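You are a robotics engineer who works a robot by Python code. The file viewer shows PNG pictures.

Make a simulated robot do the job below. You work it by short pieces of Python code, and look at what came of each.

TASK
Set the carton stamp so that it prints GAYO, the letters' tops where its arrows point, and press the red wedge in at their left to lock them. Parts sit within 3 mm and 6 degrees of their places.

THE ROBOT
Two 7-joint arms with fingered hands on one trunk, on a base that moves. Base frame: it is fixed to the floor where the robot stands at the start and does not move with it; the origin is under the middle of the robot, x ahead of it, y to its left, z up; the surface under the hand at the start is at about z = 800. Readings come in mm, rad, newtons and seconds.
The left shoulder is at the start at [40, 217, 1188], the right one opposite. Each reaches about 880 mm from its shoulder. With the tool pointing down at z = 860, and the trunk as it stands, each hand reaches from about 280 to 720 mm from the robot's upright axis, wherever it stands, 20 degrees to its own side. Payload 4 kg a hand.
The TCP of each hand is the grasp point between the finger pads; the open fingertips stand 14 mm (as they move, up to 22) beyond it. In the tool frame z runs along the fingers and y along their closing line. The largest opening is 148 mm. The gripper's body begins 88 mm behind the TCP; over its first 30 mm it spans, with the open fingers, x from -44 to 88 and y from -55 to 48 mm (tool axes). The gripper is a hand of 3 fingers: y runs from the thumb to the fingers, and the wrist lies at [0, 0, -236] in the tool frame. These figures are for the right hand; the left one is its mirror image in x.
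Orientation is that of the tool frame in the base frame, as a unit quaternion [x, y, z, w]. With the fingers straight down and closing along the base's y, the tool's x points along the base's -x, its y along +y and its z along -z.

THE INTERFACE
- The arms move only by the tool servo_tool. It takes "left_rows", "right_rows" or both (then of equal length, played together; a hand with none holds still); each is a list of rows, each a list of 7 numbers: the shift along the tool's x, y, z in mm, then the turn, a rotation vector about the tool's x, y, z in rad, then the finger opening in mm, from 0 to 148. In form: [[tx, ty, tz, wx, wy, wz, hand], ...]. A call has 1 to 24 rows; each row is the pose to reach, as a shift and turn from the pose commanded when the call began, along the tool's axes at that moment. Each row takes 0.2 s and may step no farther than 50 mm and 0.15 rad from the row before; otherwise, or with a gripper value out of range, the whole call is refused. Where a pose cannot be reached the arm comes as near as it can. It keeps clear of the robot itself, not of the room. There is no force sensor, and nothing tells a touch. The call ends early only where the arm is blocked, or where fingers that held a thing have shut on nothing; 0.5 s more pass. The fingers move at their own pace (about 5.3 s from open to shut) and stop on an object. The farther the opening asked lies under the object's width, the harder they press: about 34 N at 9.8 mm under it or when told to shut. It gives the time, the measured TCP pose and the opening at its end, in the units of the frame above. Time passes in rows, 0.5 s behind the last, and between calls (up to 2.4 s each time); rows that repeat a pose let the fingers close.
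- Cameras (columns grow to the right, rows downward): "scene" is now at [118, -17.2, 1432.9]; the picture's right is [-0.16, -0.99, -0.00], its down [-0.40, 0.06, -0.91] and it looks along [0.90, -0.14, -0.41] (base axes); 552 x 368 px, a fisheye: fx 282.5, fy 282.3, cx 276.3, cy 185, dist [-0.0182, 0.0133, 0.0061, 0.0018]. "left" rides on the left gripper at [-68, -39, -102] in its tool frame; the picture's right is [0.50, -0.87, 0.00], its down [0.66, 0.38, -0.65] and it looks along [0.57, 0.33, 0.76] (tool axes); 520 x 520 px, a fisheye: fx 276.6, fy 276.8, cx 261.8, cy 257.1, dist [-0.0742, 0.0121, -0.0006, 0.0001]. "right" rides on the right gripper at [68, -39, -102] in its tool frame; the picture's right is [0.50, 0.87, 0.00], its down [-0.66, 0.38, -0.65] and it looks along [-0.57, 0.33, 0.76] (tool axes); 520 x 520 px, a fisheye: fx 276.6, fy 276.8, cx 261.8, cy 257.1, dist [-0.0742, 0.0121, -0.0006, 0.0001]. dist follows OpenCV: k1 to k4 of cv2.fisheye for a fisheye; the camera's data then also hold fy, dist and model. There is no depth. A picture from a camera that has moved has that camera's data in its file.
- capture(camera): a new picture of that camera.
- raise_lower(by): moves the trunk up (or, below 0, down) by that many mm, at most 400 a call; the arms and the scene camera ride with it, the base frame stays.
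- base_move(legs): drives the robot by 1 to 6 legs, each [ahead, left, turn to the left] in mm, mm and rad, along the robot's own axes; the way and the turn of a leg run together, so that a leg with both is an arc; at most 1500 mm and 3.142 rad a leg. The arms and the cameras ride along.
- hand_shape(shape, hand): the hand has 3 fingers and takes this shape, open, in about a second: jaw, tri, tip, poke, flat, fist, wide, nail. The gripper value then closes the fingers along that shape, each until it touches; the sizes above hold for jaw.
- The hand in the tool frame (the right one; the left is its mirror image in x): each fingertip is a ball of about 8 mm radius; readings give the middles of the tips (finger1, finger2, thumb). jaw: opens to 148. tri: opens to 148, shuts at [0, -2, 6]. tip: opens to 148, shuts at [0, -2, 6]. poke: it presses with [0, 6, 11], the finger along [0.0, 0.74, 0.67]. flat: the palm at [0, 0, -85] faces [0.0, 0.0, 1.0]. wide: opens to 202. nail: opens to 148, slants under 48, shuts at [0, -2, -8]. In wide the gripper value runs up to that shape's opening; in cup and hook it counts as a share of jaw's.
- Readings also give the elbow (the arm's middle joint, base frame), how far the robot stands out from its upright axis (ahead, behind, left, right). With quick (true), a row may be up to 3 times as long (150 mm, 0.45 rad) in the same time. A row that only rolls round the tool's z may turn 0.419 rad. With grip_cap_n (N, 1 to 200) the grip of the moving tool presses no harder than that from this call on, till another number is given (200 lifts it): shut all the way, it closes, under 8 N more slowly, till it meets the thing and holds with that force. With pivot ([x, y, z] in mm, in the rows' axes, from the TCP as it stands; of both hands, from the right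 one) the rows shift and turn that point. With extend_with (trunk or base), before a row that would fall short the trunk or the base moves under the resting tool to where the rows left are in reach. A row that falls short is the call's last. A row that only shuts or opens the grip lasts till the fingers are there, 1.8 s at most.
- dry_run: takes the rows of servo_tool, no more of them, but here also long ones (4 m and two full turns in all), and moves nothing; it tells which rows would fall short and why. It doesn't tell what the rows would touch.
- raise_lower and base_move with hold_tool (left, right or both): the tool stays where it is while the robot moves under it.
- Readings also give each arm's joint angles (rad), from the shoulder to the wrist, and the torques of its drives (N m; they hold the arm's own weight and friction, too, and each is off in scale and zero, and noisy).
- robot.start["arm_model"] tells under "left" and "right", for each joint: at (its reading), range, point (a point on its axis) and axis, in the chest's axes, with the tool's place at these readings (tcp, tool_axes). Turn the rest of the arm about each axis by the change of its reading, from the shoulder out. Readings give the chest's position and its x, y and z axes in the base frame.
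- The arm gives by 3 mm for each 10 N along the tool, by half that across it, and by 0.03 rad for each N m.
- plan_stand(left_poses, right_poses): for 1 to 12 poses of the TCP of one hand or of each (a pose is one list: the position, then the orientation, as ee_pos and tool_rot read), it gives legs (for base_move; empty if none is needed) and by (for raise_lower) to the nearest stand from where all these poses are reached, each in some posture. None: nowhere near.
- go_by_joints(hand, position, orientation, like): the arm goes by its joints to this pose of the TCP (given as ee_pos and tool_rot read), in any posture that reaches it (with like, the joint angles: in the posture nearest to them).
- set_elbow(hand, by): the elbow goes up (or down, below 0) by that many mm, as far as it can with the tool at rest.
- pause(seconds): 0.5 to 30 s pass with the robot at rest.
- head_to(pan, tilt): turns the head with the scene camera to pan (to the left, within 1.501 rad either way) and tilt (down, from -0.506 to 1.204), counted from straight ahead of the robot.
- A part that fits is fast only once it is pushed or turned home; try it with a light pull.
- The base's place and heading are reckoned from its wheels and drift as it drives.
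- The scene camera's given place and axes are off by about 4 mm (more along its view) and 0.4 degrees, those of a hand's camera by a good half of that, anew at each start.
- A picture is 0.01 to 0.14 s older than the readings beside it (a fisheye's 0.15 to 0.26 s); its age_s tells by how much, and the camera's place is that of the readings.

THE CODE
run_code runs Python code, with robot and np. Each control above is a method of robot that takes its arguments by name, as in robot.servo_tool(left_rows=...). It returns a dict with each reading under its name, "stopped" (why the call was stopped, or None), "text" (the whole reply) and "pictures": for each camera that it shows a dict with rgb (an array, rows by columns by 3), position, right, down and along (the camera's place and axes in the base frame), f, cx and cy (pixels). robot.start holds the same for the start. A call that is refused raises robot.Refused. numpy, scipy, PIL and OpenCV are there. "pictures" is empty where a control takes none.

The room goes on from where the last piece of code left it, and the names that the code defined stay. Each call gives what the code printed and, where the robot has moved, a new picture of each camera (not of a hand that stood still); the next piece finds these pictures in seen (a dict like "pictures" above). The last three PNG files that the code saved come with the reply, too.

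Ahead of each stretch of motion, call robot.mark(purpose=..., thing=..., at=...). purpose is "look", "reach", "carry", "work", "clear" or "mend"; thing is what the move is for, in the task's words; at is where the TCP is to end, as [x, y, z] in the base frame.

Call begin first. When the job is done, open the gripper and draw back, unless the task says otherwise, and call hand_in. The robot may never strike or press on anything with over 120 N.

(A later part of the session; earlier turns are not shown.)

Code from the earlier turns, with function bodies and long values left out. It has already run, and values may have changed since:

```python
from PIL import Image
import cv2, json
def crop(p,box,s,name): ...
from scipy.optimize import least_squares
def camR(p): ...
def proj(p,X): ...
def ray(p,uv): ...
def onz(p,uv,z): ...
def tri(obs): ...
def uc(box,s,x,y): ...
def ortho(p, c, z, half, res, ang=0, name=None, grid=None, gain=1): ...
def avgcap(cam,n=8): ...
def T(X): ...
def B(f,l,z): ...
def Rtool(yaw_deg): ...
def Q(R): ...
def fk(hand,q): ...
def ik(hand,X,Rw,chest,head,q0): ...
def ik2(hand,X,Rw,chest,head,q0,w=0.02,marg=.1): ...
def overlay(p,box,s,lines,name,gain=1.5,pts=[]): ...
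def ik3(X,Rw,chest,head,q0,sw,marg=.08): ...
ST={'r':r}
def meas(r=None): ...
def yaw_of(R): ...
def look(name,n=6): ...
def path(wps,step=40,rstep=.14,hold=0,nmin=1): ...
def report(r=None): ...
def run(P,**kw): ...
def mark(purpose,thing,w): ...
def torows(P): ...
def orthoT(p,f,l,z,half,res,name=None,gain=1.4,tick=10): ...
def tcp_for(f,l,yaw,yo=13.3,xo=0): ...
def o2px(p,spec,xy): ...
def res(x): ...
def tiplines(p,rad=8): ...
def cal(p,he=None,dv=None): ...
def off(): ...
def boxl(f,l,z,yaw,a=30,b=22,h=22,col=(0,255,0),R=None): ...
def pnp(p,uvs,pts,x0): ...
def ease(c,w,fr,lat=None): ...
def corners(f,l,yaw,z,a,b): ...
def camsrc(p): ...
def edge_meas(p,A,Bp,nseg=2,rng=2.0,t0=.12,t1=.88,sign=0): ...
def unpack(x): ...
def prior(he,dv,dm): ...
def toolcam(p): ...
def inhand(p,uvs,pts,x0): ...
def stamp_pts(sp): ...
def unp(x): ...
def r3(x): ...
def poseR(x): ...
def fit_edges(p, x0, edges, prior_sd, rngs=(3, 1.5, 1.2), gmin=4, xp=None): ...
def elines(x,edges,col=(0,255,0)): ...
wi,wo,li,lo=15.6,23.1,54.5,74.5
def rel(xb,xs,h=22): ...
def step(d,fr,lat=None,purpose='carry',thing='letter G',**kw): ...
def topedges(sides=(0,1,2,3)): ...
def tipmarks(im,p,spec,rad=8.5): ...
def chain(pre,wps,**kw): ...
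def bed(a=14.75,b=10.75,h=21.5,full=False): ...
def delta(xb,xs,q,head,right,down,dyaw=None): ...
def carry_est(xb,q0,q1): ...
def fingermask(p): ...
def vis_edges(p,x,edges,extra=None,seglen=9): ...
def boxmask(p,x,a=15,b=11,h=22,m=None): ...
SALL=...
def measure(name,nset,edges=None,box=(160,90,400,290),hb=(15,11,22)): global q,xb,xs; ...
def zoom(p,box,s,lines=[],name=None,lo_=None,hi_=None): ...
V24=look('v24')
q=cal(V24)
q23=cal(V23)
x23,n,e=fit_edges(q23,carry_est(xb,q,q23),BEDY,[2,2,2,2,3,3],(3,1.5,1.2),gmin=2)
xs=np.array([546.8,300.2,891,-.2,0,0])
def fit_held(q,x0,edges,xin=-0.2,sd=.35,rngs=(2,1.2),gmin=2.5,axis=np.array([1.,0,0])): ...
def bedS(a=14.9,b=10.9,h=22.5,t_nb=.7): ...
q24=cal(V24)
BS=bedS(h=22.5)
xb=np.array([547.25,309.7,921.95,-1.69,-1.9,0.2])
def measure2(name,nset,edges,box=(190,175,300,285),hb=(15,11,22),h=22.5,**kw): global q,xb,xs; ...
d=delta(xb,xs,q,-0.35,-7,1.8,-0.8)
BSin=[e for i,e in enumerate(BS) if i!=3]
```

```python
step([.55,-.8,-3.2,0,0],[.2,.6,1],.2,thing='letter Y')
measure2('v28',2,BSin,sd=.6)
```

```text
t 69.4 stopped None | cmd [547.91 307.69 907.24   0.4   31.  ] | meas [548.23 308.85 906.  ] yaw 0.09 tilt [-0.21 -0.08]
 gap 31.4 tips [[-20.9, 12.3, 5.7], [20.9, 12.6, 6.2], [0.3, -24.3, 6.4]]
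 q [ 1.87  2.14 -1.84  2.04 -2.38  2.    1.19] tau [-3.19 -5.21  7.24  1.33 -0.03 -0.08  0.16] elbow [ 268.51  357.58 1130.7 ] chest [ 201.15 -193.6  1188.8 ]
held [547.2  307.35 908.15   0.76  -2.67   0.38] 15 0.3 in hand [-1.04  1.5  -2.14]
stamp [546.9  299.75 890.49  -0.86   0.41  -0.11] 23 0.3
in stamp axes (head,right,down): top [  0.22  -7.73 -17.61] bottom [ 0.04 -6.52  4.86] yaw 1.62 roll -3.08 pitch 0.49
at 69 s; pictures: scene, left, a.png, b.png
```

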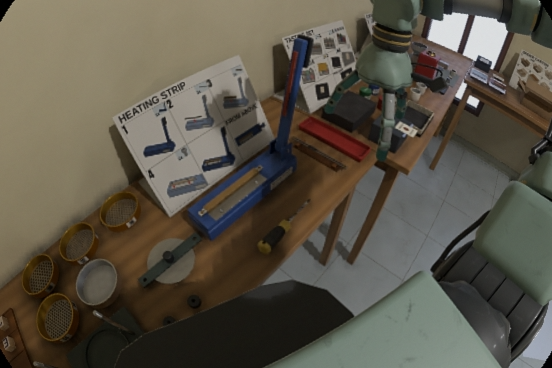

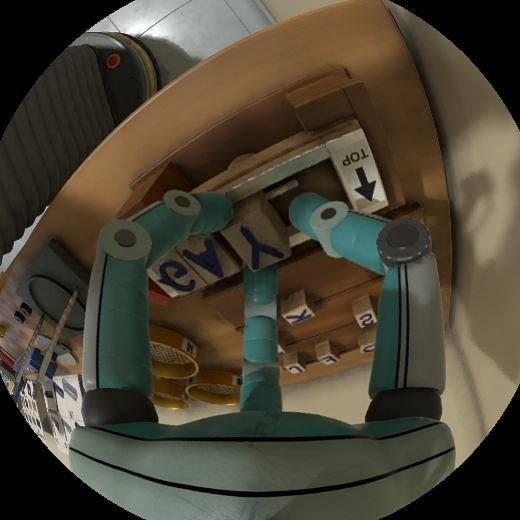

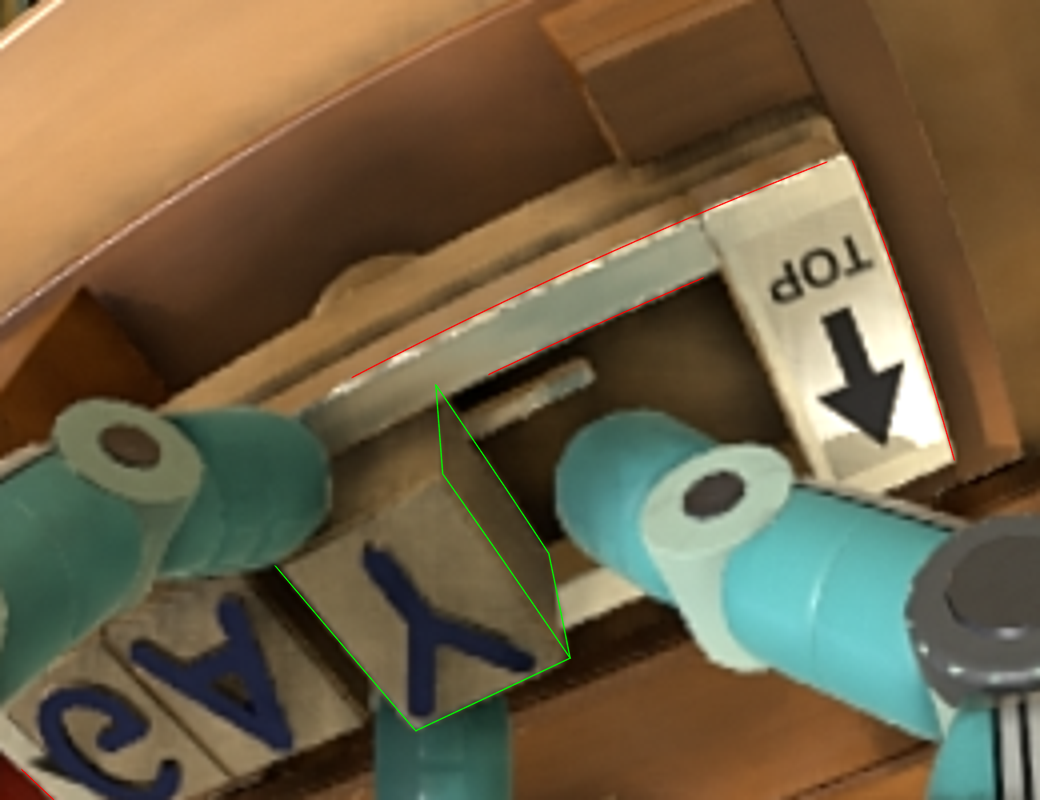

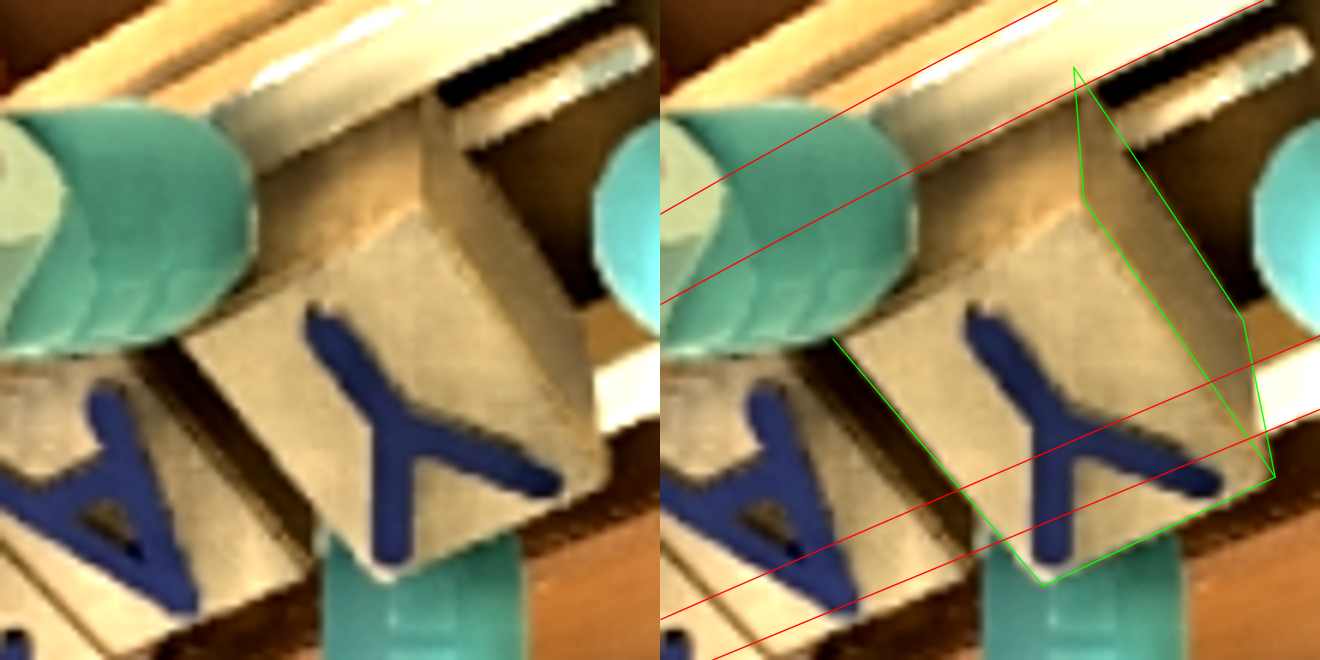

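```python
c=ST['cmd'].copy()
P=np.array([c+[-.1,-2,-.5,0,0],c+[-.1,-4,-.6,0,0],c+[-.1,-5.3,-.6,0,0]])
mark('carry','letter Y',P[-1]);run(P)
c=ST['cmd'].copy()
P=np.array([c+[0,0,z,0,23] for z in (0,4,10,18,28)])
mark('clear','letter Y',P[-1]);run(P)
V29=look('v29');crop(V29,(140,90,400,290),4,'b.png');q=cal(V29)
orthoT(q,548,296,904,(100,45),6,'c.png');
g=tcp_for(827.7,321,79,yo=10.5)
w=np.array([g[0],g[1],858,79,54])-np.array([.5,0,0,0,0])
P=path([(575,303,946,8,54),(720,313,925,48,54),(808,322,884,77,54),w],step=32)
P=np.vstack([P[:-1],(P[-2]*.35+P[-1]*.65),P[-1]]);print(len(P),robot.dry_run(left_rows=torows(P))['text'])
```

```text
t 70.3 stopped None | cmd [547.81 302.39 906.64   0.4   31.  ] | meas [547.51 304.   904.8 ] yaw 0.20 tilt [-0.21 -0.08]
 gap 31.2 tips [[-19.3, 12.0, 5.9], [21.0, 10.7, 6.2], [0.3, -24.3, 6.4]]
 q [ 1.87  2.14 -1.85  2.06 -2.38  2.    1.21] tau [-2.7  -6.16  6.48  1.61  0.04 -0.16  0.2 ] elbow [ 270.15  353.12 1131.  ] chest [ 201.15 -193.6  1188.8 ]
t 72.4 stopped None | cmd [547.81 302.39 934.64   0.4   54.  ] | meas [547.12 303.1  933.1 ] yaw 0.09 tilt [-0.21 -0.08]
 gap 53.7 tips [[-30.4, 18.5, 6.4], [29.8, 18.0, 5.5], [-0.3, -35.3, 6.0]]
 q [ 1.83  2.13 -1.74  2.07 -2.37  2.09  1.17] tau [-3.8  -4.57  6.96  0.97  0.01 -0.02  0.12] elbow [ 272.78  358.09 1137.8 ] chest [ 200.42 -192.64 1186.1 ]
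12 every row is in reach
left fingertips at the last pose, as now bent (base frame): [[808.0, -344.0, 851.0], [856.0, -309.0, 851.0], [801.0, -284.0, 851.0]]
at 72 s; pictures: scene, left, b.png, c.png
```

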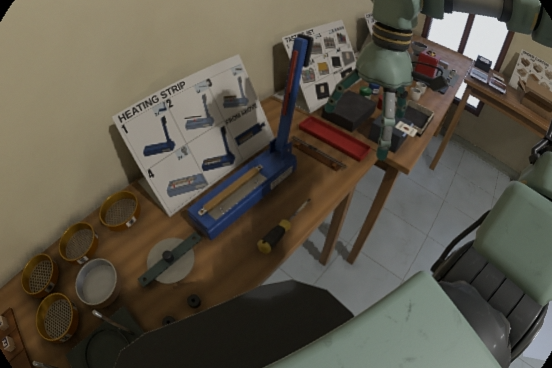

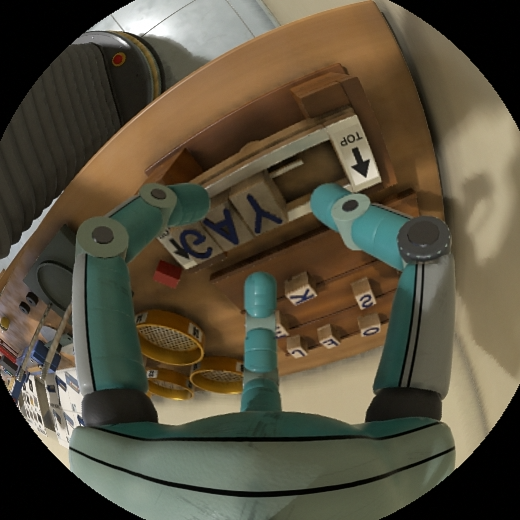

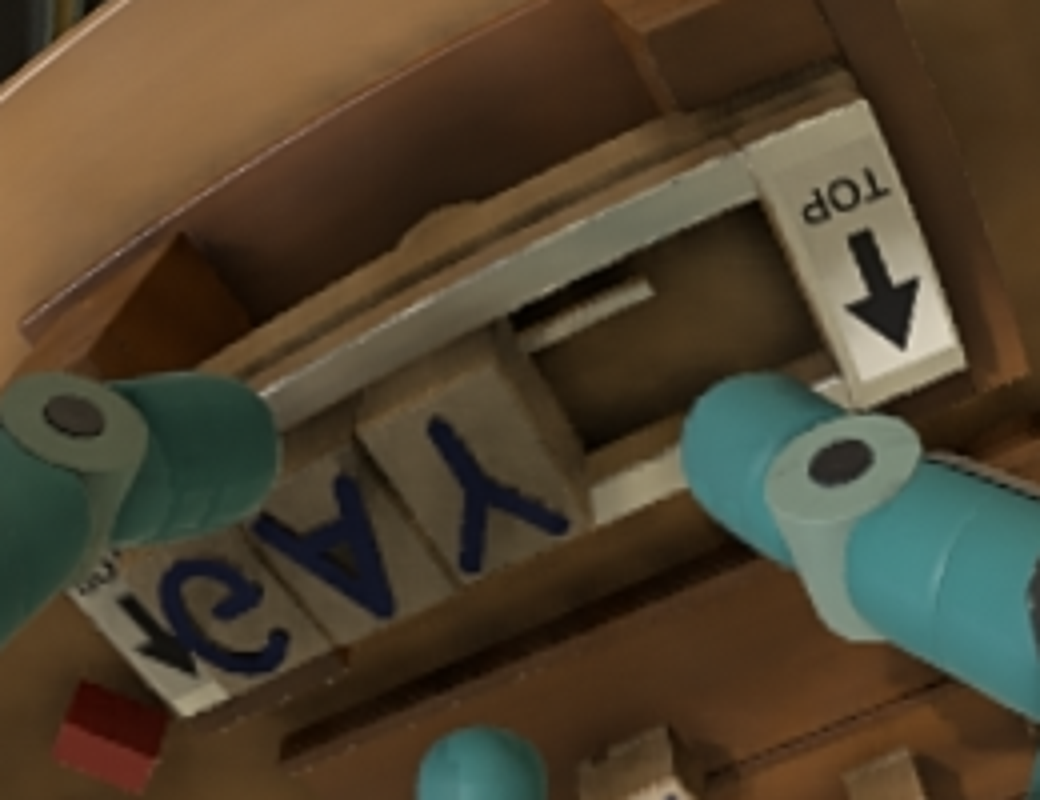

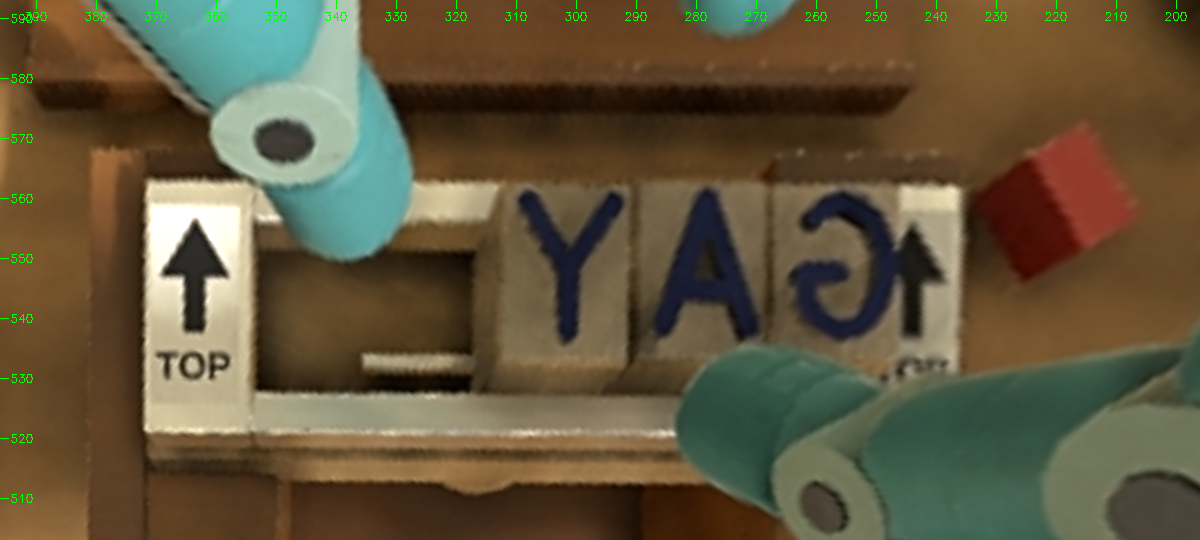

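```python
mark('reach','letter O',P[-1]);run(P)
V30=look('v30');q=cal(V30)
sp_=(810,320,832.7,75,65,7);im=orthoT(q,810,320,832.7,(75,65),7,gain=1.5);Image.fromarray(tipmarks(im,q,sp_)).save('a.png')
```

```text
t 75.5 stopped None | cmd [816.89 323.   858.    79.    54.  ] | meas [816.02 323.16 855.5 ] yaw 78.87 tilt [-0.06 -0.1 ]
 gap 53.7 tips [[-30.4, 18.5, 6.4], [29.8, 18.0, 5.5], [-0.3, -35.3, 6.0]]
 q [ 1.65  1.27 -2.15  0.89 -1.63  1.43  2.44] tau [ 8.98 -2.76  4.64 -2.13  0.    0.01  0.12] elbow [ 555.27  272.22 1184.8 ] chest [ 202.2 -194.  1187.1]
at 75 s; pictures: scene, left, a.png
```

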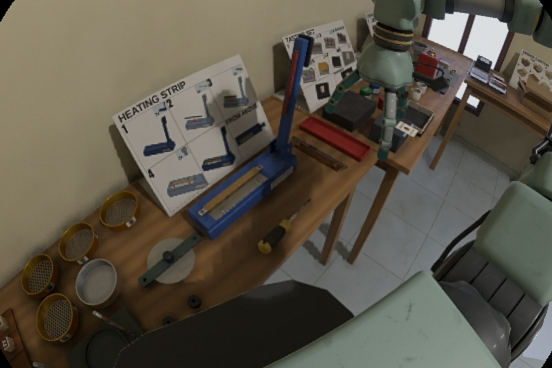

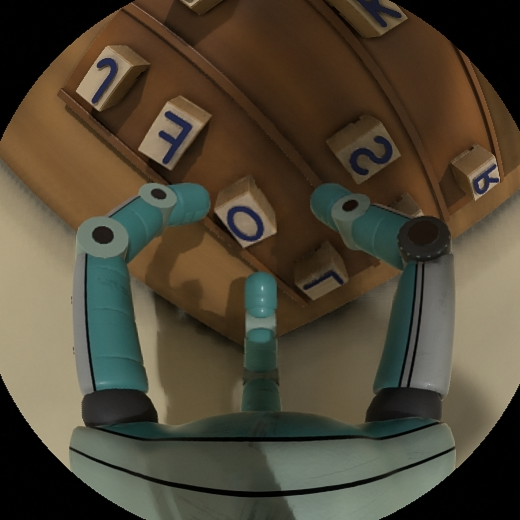

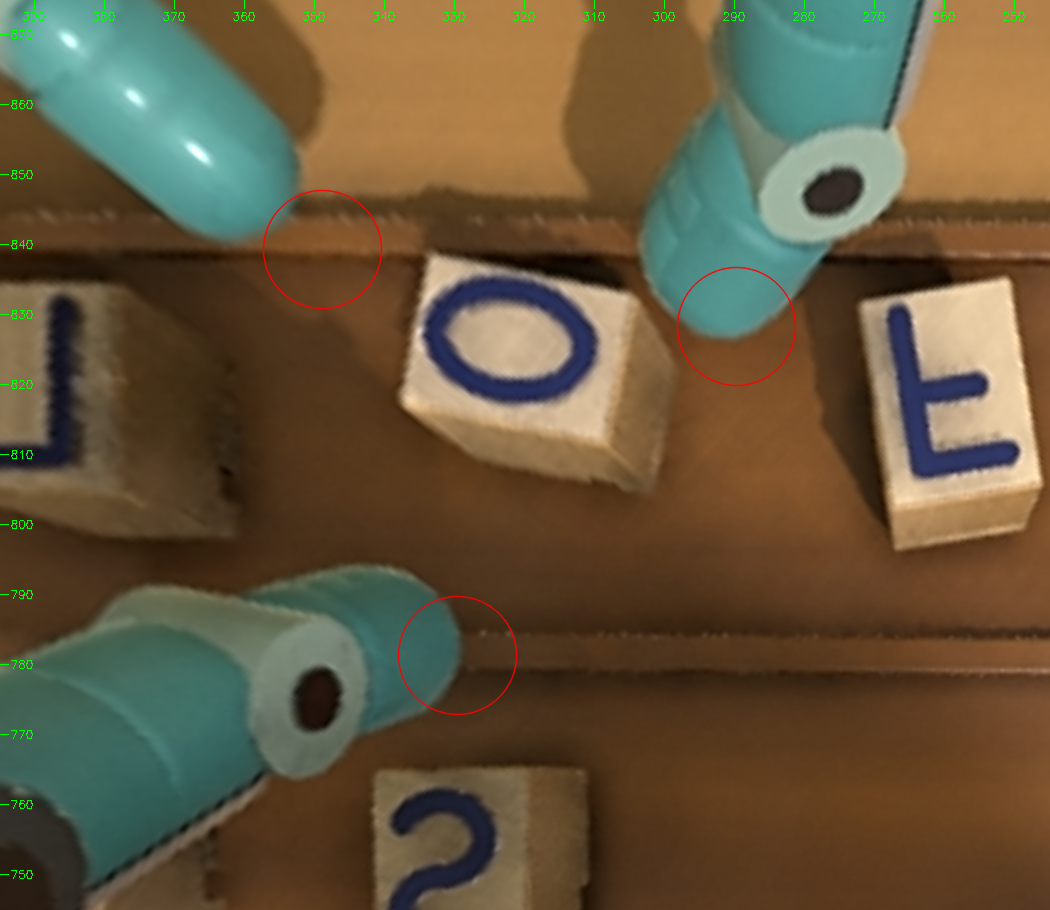

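```python
c=ST['cmd'].copy();w=c+[-1.4,.5,-23.7,-.3,0]
P=ease(c,w,[.17,.35,.5,.64,.77,.89,1],.35)
mark('reach','letter O',P[-1]);run(P)
V31=look('v31');q=cal(V31)
im=orthoT(q,810,320,832.7,(75,65),7,gain=1.5);Image.fromarray(tipmarks(im,q,sp_)).save('a.png')
xb=fit_held(q,[826,320.8,832.7,78.6,0,0],bedS(),sd=5,rngs=(4,2,1.2))
```

```text
t 77.2 stopped None | cmd [815.49 323.5  834.3   78.7   54.  ] | meas [814.59 324.43 833.5 ] yaw 78.76 tilt [-0.16 -0.04]
 gap 53.7 tips [[-30.4, 18.5, 6.4], [29.8, 18.0, 5.5], [-0.3, -35.3, 6.0]]
 q [ 1.57  1.25 -2.13  0.86 -1.57  1.37  2.44] tau [ 9.14 -0.01  4.82 -2.24  0.06 -0.16  0.14] elbow [ 559.88  269.25 1173.3 ] chest [ 202.34 -194.   1187.1 ]
held [825.1  322.38 832.24  79.18  -0.52   0.9 ] 18 0.32 in hand [ 0.04 10.72  1.24]
at 77 s; pictures: scene, left, a.png
```

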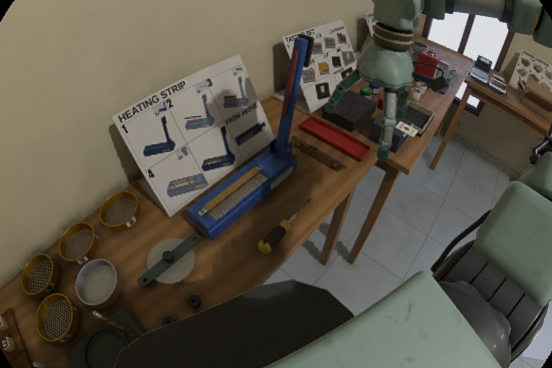

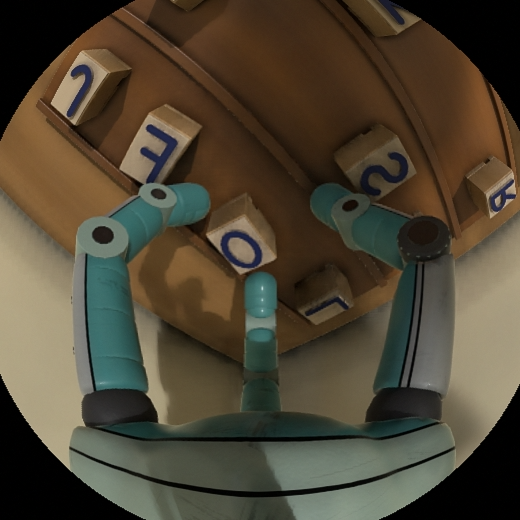

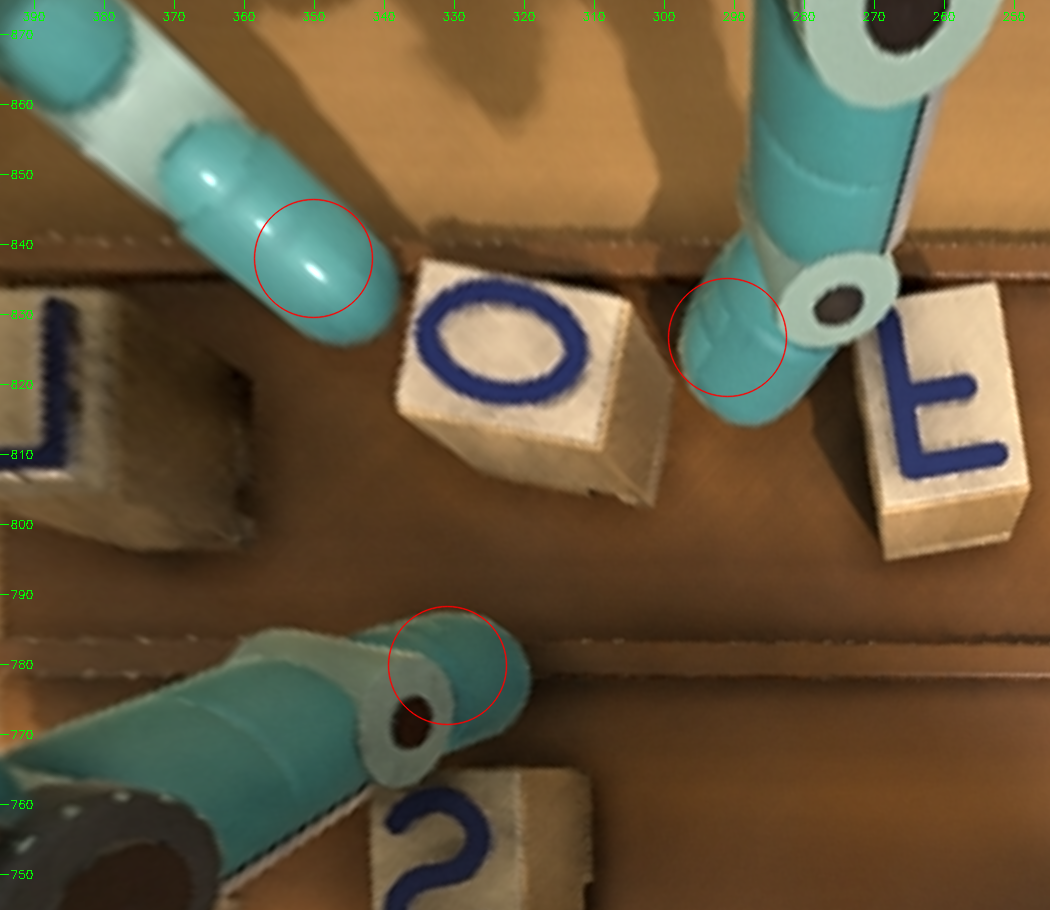

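```python
c=ST['cmd'].copy()
P=np.array([c+[-1.5,.3,-1.2,0,-5],c+[-1.5,.3,-1.2,0,-23]])
mark('reach','letter O',P[-1]);run(P)
V32=look('v32');crop(V32,(150,150,380,330),4,'a.png')
c=ST['cmd'].copy();P=np.array([c+[0,0,z,0,0] for z in (2,6,12,21,33)])
mark('carry','letter O',P[-1]);run(P)
q0=q;V33=look('v33');q=cal(V33);xb=fit_held(q,carry_est(xb,q0,q)+[1,0,1,0,0,0],bedS(t_nb=.42),rngs=(4,2,1.2))
zoom(q,(150,150,380,330),4,elines(xb,BS),'b.png');
```

```text
t 78.9 stopped None | cmd [813.99 323.8  833.1   78.7   31.  ] | meas [814.59 324.57 831.7 ] yaw 78.76 tilt [-0.06 -0.1 ]
 gap 30.0 tips [[-20.8, 12.2, 5.6], [22.1, 11.6, 6.1], [-0.5, -22.6, 6.7]]
 q [ 1.57  1.25 -2.13  0.86 -1.57  1.37  2.44] tau [ 9.66 -0.34  4.45 -1.69 -0.1  -0.03  0.17] elbow [ 560.61  266.67 1169.1 ] chest [ 202.12 -194.06 1187.1 ]
t 80.6 stopped None | cmd [813.99 323.8  866.1   78.7   31.  ] | meas [813.84 325.24 862.7 ] yaw 78.76 tilt [-0.16 -0.04]
 gap 31.8 tips [[-21.1, 12.3, 6.3], [20.2, 11.8, 6.3], [-0.5, -22.6, 6.7]]
 q [ 1.69  1.29 -2.14  0.92 -1.67  1.46  2.44] tau [ 9.52 -2.62  4.92 -1.73 -0.11  0.02  0.12] elbow [ 552.43  273.55 1184.1 ] chest [ 202.2 -194.  1187.1]
held [823.85 322.69 864.56  79.94   1.28  -2.07] 16 0.18 in hand [-0.55 10.31 -1.88]
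at 81 s; pictures: scene, left, a.png, b.png
```

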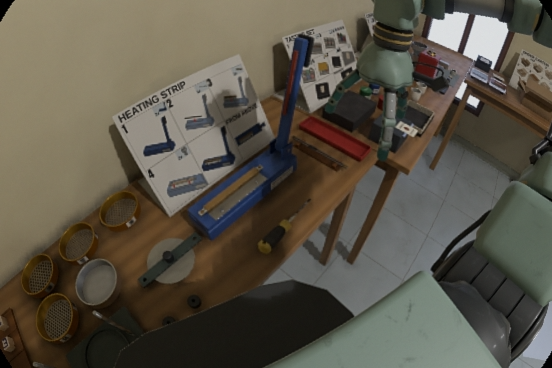

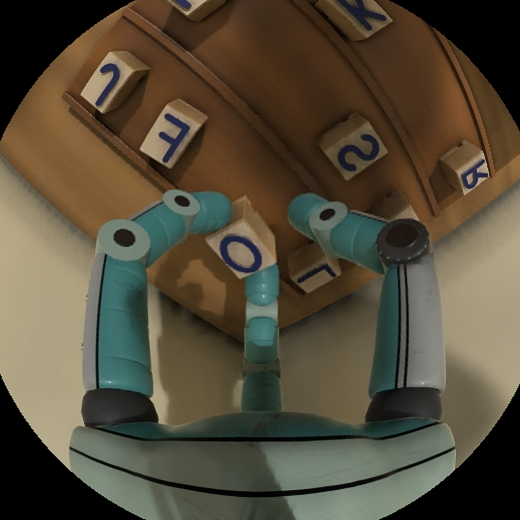

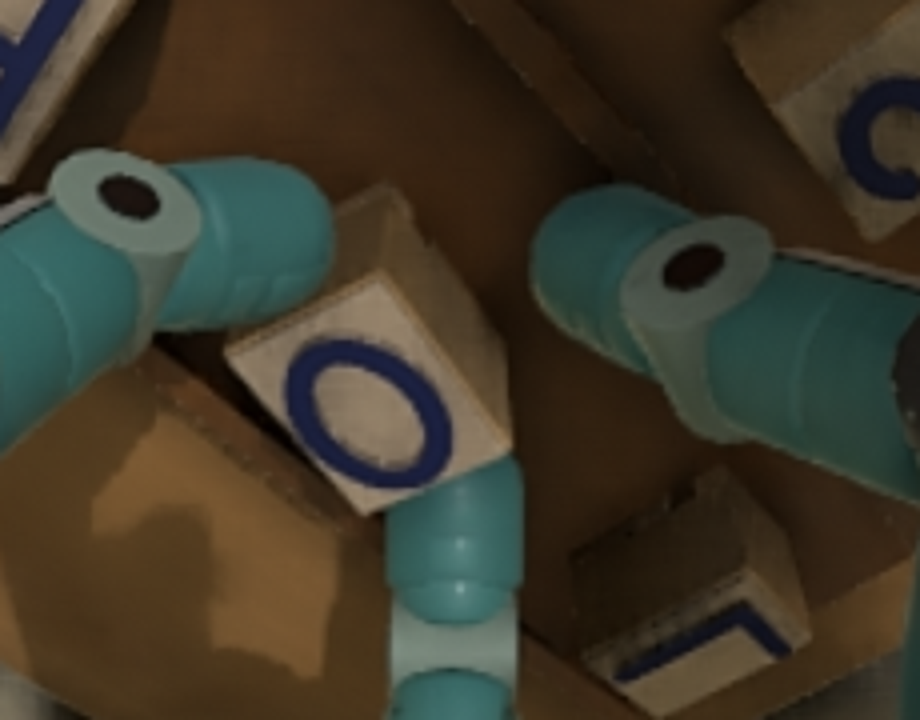

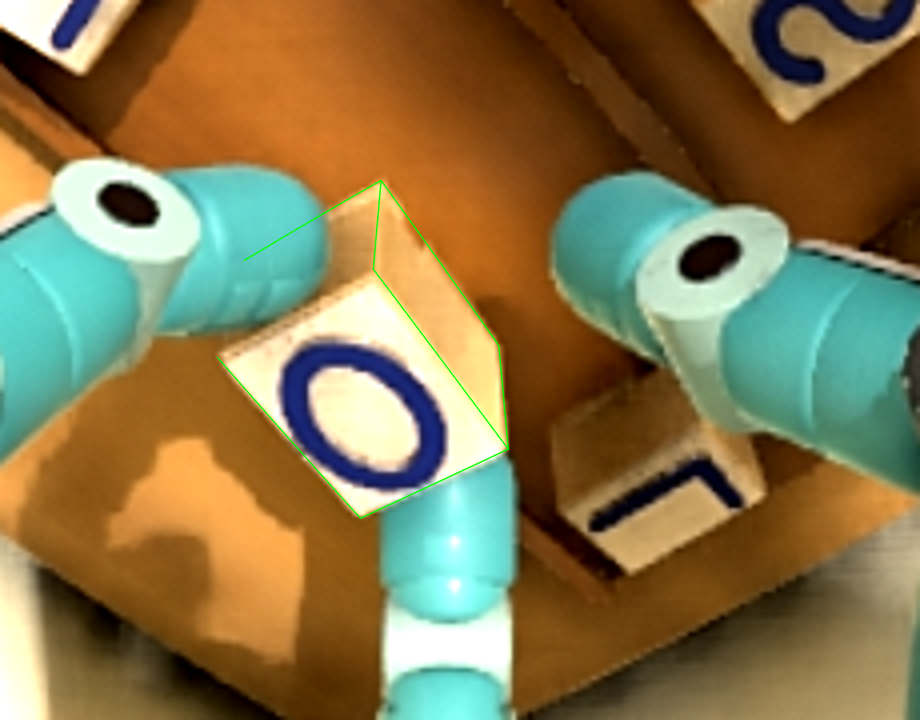

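```python
P=path([(790,326,905,72,31),(670,334,940,32,31),(561,339.5,932,0,31)],step=28)
P=np.vstack([P,[(550,340,927,-1,31),(547.3,340,921,-1,31)]]);print(len(P),robot.dry_run(left_rows=torows(P))['text'][:60])
mark('carry','letter O',P[-1]);run(P)
xs=np.array([547,299.8,891,-.2,0,0]);xb[4:]=[-1.8,-1.6];BO=bedS(t_nb=.42)
measure2('v34',3,BO,box=(175,180,285,290))
```

```text
13 every row is in reach
left fingertips at the last pose, as n
t 83.9 stopped None | cmd [547.3 340.  921.   -1.   31. ] | meas [547.23 341.38 920.4 ] yaw -1.03 tilt [ 0.08 -0.21]
 gap 30.4 tips [[-21.1, 12.3, 6.3], [20.2, 11.8, 6.3], [-0.5, -22.6, 6.7]]
 q [ 1.82  2.14 -1.76  1.95 -2.35  2.    1.05] tau [-3.75 -4.24  7.16  0.91 -0.03 -0.08  0.17] elbow [ 264.58  358.32 1141.2 ] chest [ 200.02 -193.69 1188.2 ]
held [546.76 330.7  922.35  -2.13  -0.14  -0.03] 16 0.29 in hand [-0.28 10.7  -1.91]
stamp [548.19 300.13 890.12   0.84  -0.11   0.01] 13 0.4
in stamp axes (head,right,down): top [ -0.99 -30.53 -32.28] bottom [ -0.97 -30.51  -9.78] yaw -2.97 roll -0.04 pitch -0.03
at 84 s; pictures: scene, left, a.png, b.png
```

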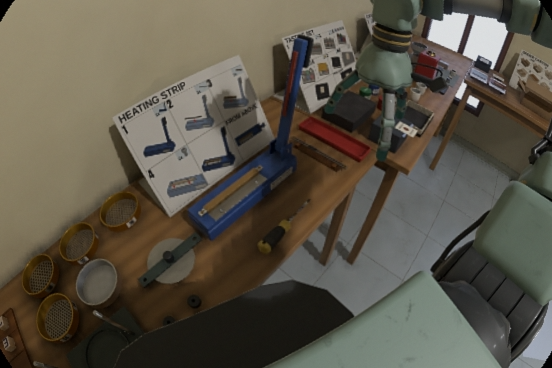

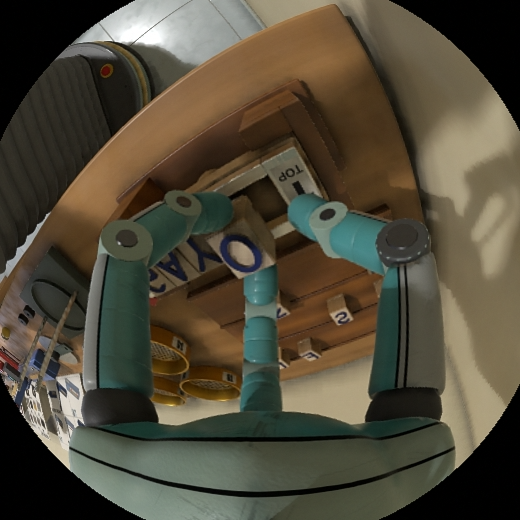

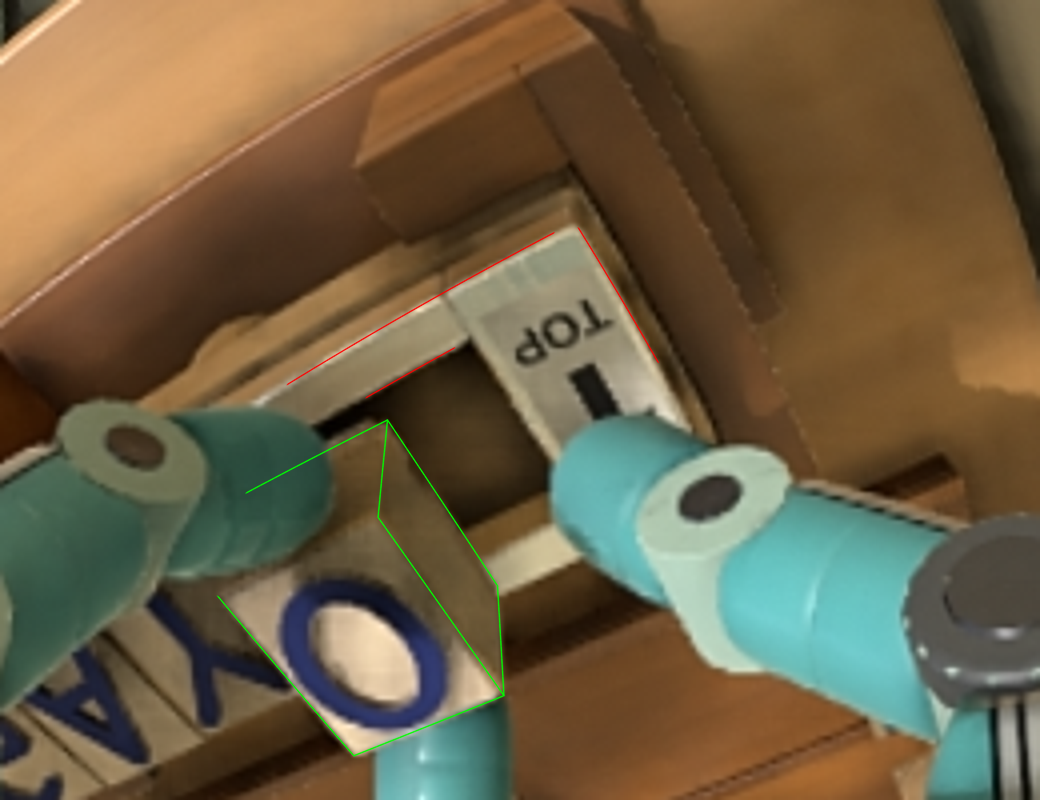

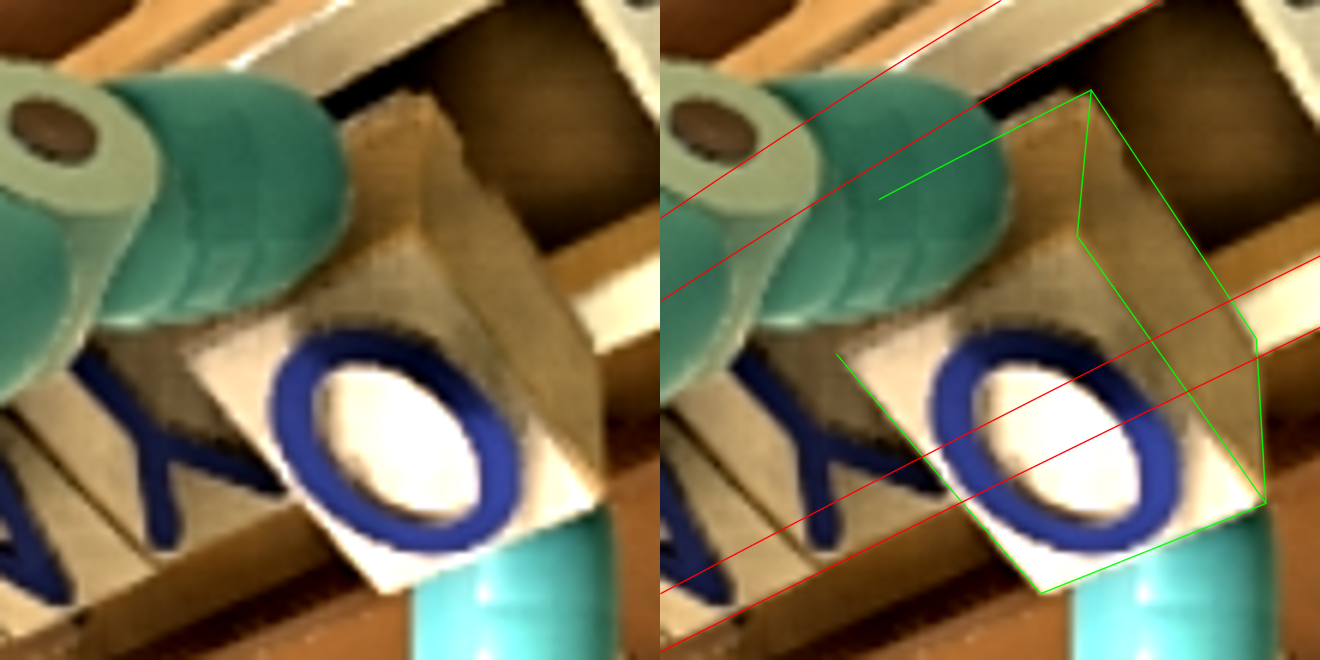

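```python
def fit_stamp(q,xb,xs,nset,hb=(14.5,10.5,22)):
    m=boxmask(q,xb,*hb) if xb is not None else np.zeros((520,520),np.uint8)
    if nset: m=boxmask(q,xs+np.array([0,-li+11*nset+1,13,0,0,0]),15,11*nset+1,13,m)
    for cx_,cy_ in [(181,202),(329,214)]: cv2.circle(m,(cx_,cy_),22,1,-1)
    se=vis_edges(q,xs,SALL[:5],m,3.5);x,n,e=fit_edges(q,xs,se,[2,2,1.5,.15,.2,.2],(4,2,1.2),xp=[547,299.8,891,-.2,0,0]);print('stamp',x,n,round(e,2));return x,se
def measure2(name,nset,edges,box=(175,180,285,290),hb=(14.5,10.5,22),h=22.5,**kw):
    global q,xb,xs
    q0=q;V=look(name,8);q=cal(V)
    xb=fit_held(q,carry_est(xb,q0,q),edges,**kw);xs,se=fit_stamp(q,xb,xs,nset,hb)
    sl=[(np.array(e[0])+(np.array(e[1])-e[0])*e[2],np.array(e[0])+(np.array(e[1])-e[0])*e[3]) for e in se]
    overlay(q,(130,90,390,300),4,elines(xb,edges)+elines(xs,sl,(255,0,0)),'a.png');rel(xb,xs,h)
    Image.fromarray(np.hstack([zoom(q,box,6),zoom(q,box,6,elines(xb,edges)+elines(xs,SALL,(255,0,0)))])).save('b.png')
xs,se=fit_stamp(q,xb,np.array([547,300,891,-.2,0,0]),3);rel(xb,xs,22.5)
d=delta(xb,xs,q,-0.1,-28.8,-3.2,1.5);print(d)
step(d,[.4,.75,1],.4,thing='letter O')
measure2('v35',3,BO)
```

```text
stamp [548.05 300.   890.01   0.59  -0.31  -0.01] 33 0.41
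in stamp axes (head,right,down): top [ -0.97 -30.54 -32.51] bottom [ -0.97 -30.6  -10.01] yaw -2.72 roll 0.17 pitch -0.02
[ 0.61 -1.83 -7.3   1.5   0.  ]
t 85.1 stopped None | cmd [547.91 338.17 913.7    0.5   31.  ] | meas [546.81 339.92 912.7 ] yaw 0.56 tilt [0. 0.]
 gap 31.4 tips [[-21.1, 12.3, 6.3], [20.2, 11.8, 6.3], [-0.5, -22.6, 6.7]]
 q [ 1.83  2.14 -1.79  1.95 -2.36  1.99  1.09] tau [-4.09 -4.64  7.09  0.79  0.02 -0.18  0.12] elbow [ 267.5   355.57 1137.7 ] chest [ 200.16 -193.69 1188.2 ]
held [546.77 329.25 915.04   1.33   0.52   1.44] 17 0.3 in hand [-0.15 10.66 -2.34]
stamp [545.88 300.44 890.52   0.16  -0.16   0.03] 28 0.34
in stamp axes (head,right,down): top [  0.95 -28.74 -24.6 ] bottom [  0.4  -29.01  -2.11] yaw 1.17 roll 0.68 pitch 1.41
at 85 s; pictures: scene, left, a.png, b.png
```

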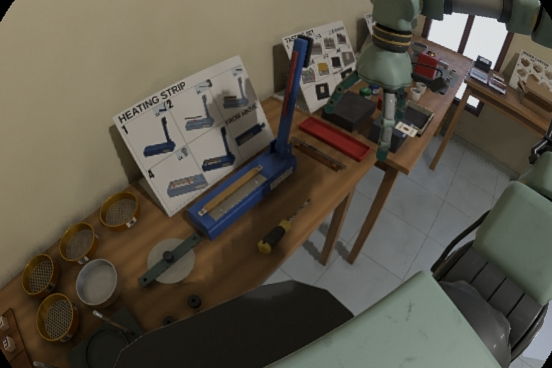

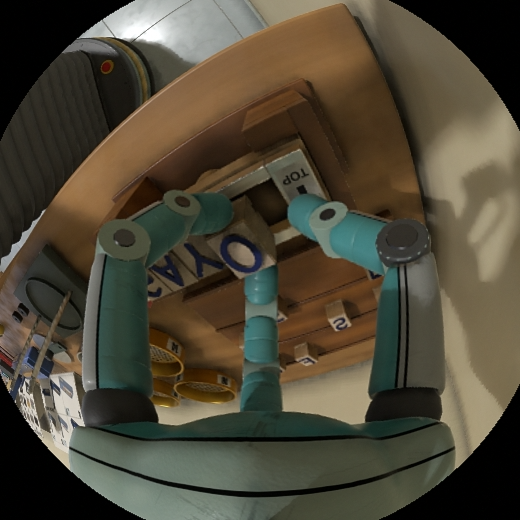

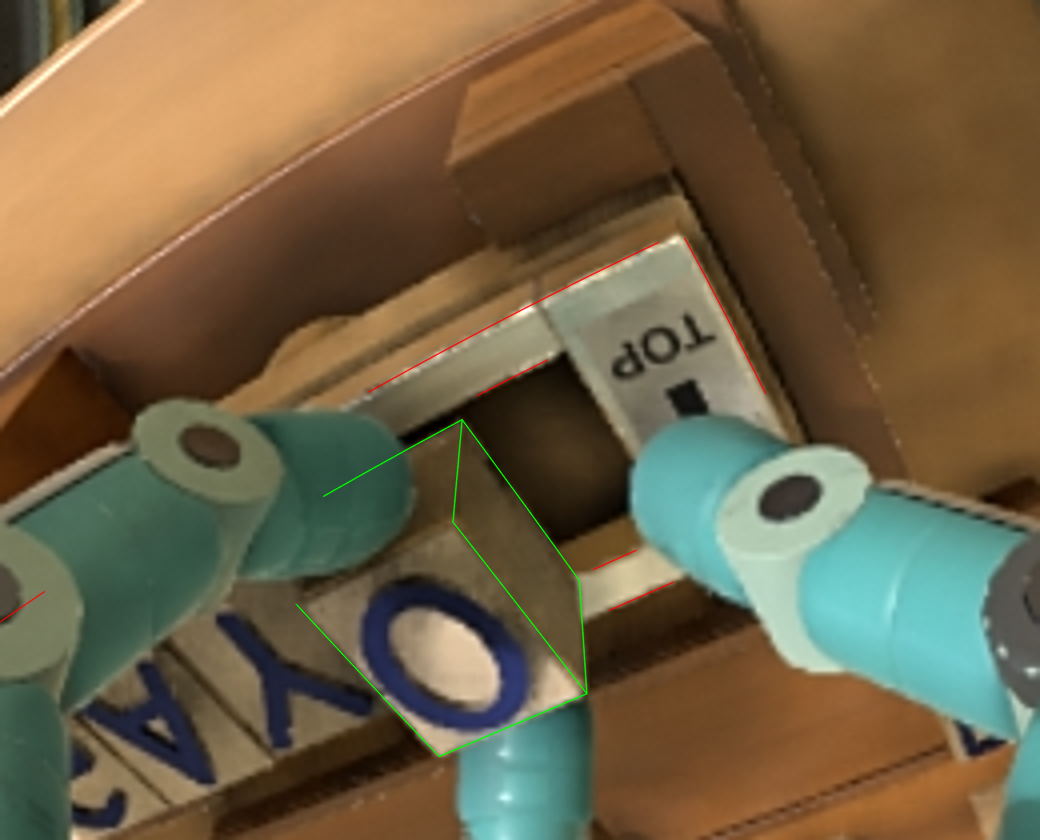

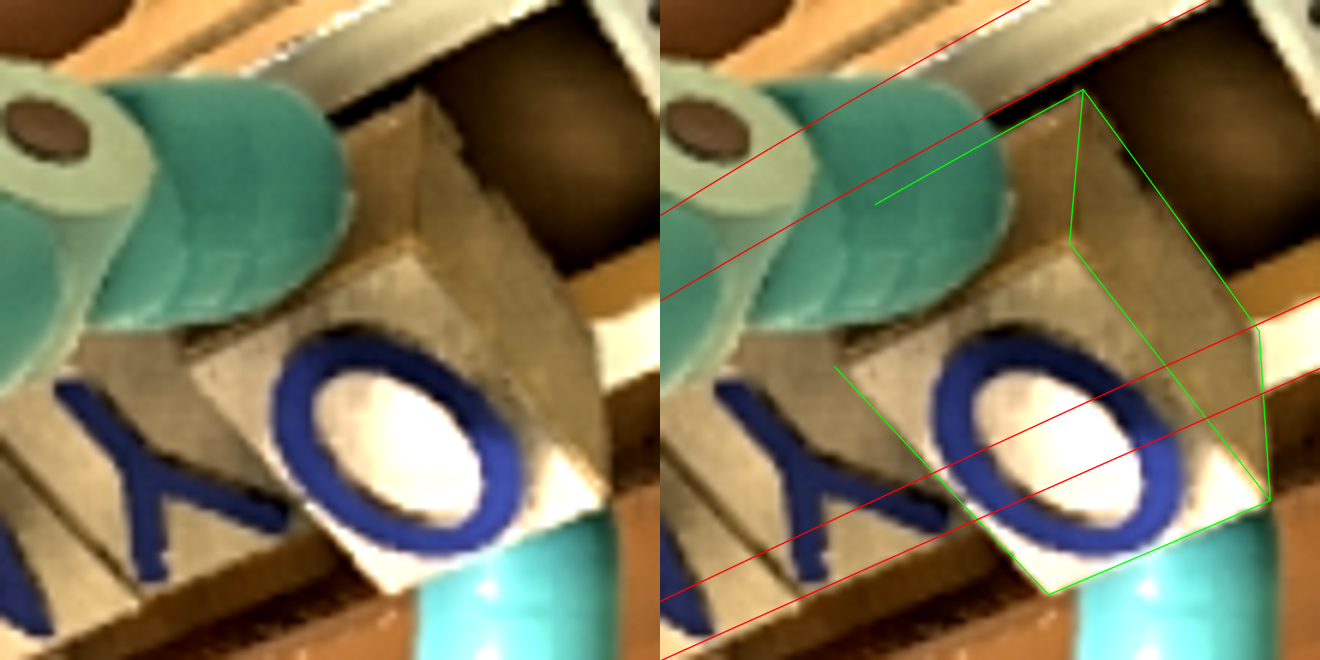

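```python
d=delta(xb,xs,q,0.0,-28.5,2.2,-0.7);print(d)
step(d,[.2,.45,.72,1],.2,thing='letter O')
BOin=[e for i,e in enumerate(BO) if i!=3]
measure2('v36',3,BOin,sd=.6)
```

```text
[-0.28 -0.52 -4.8  -0.7   0.  ]
t 86.6 stopped None | cmd [547.62 337.65 908.89  -0.2   31.  ] | meas [547.01 338.21 908.3 ] yaw -0.31 tilt [-0.07 -0.15]
 gap 31.6 tips [[-21.1, 12.3, 6.3], [20.2, 11.8, 6.3], [-0.5, -22.6, 6.7]]
 q [ 1.84  2.14 -1.8   1.95 -2.35  1.97  1.09] tau [-3.13 -5.54  6.81  1.31 -0.09 -0.19  0.18] elbow [ 264.85  354.92 1136.7 ] chest [ 200.02 -193.69 1188.2 ]
held [546.71 327.62 910.87   0.73  -0.32   1.53] 14 0.3 in hand [-0.25 10.6  -2.54]
stamp [545.97 299.09 890.78  -0.71   0.24   0.05] 29 0.66
in stamp axes (head,right,down): top [  0.37 -28.62 -19.97] bottom [ -0.21 -28.39   2.52] yaw 1.44 roll -0.56 pitch 1.48
at 87 s; pictures: scene, left, a.png, b.png
```

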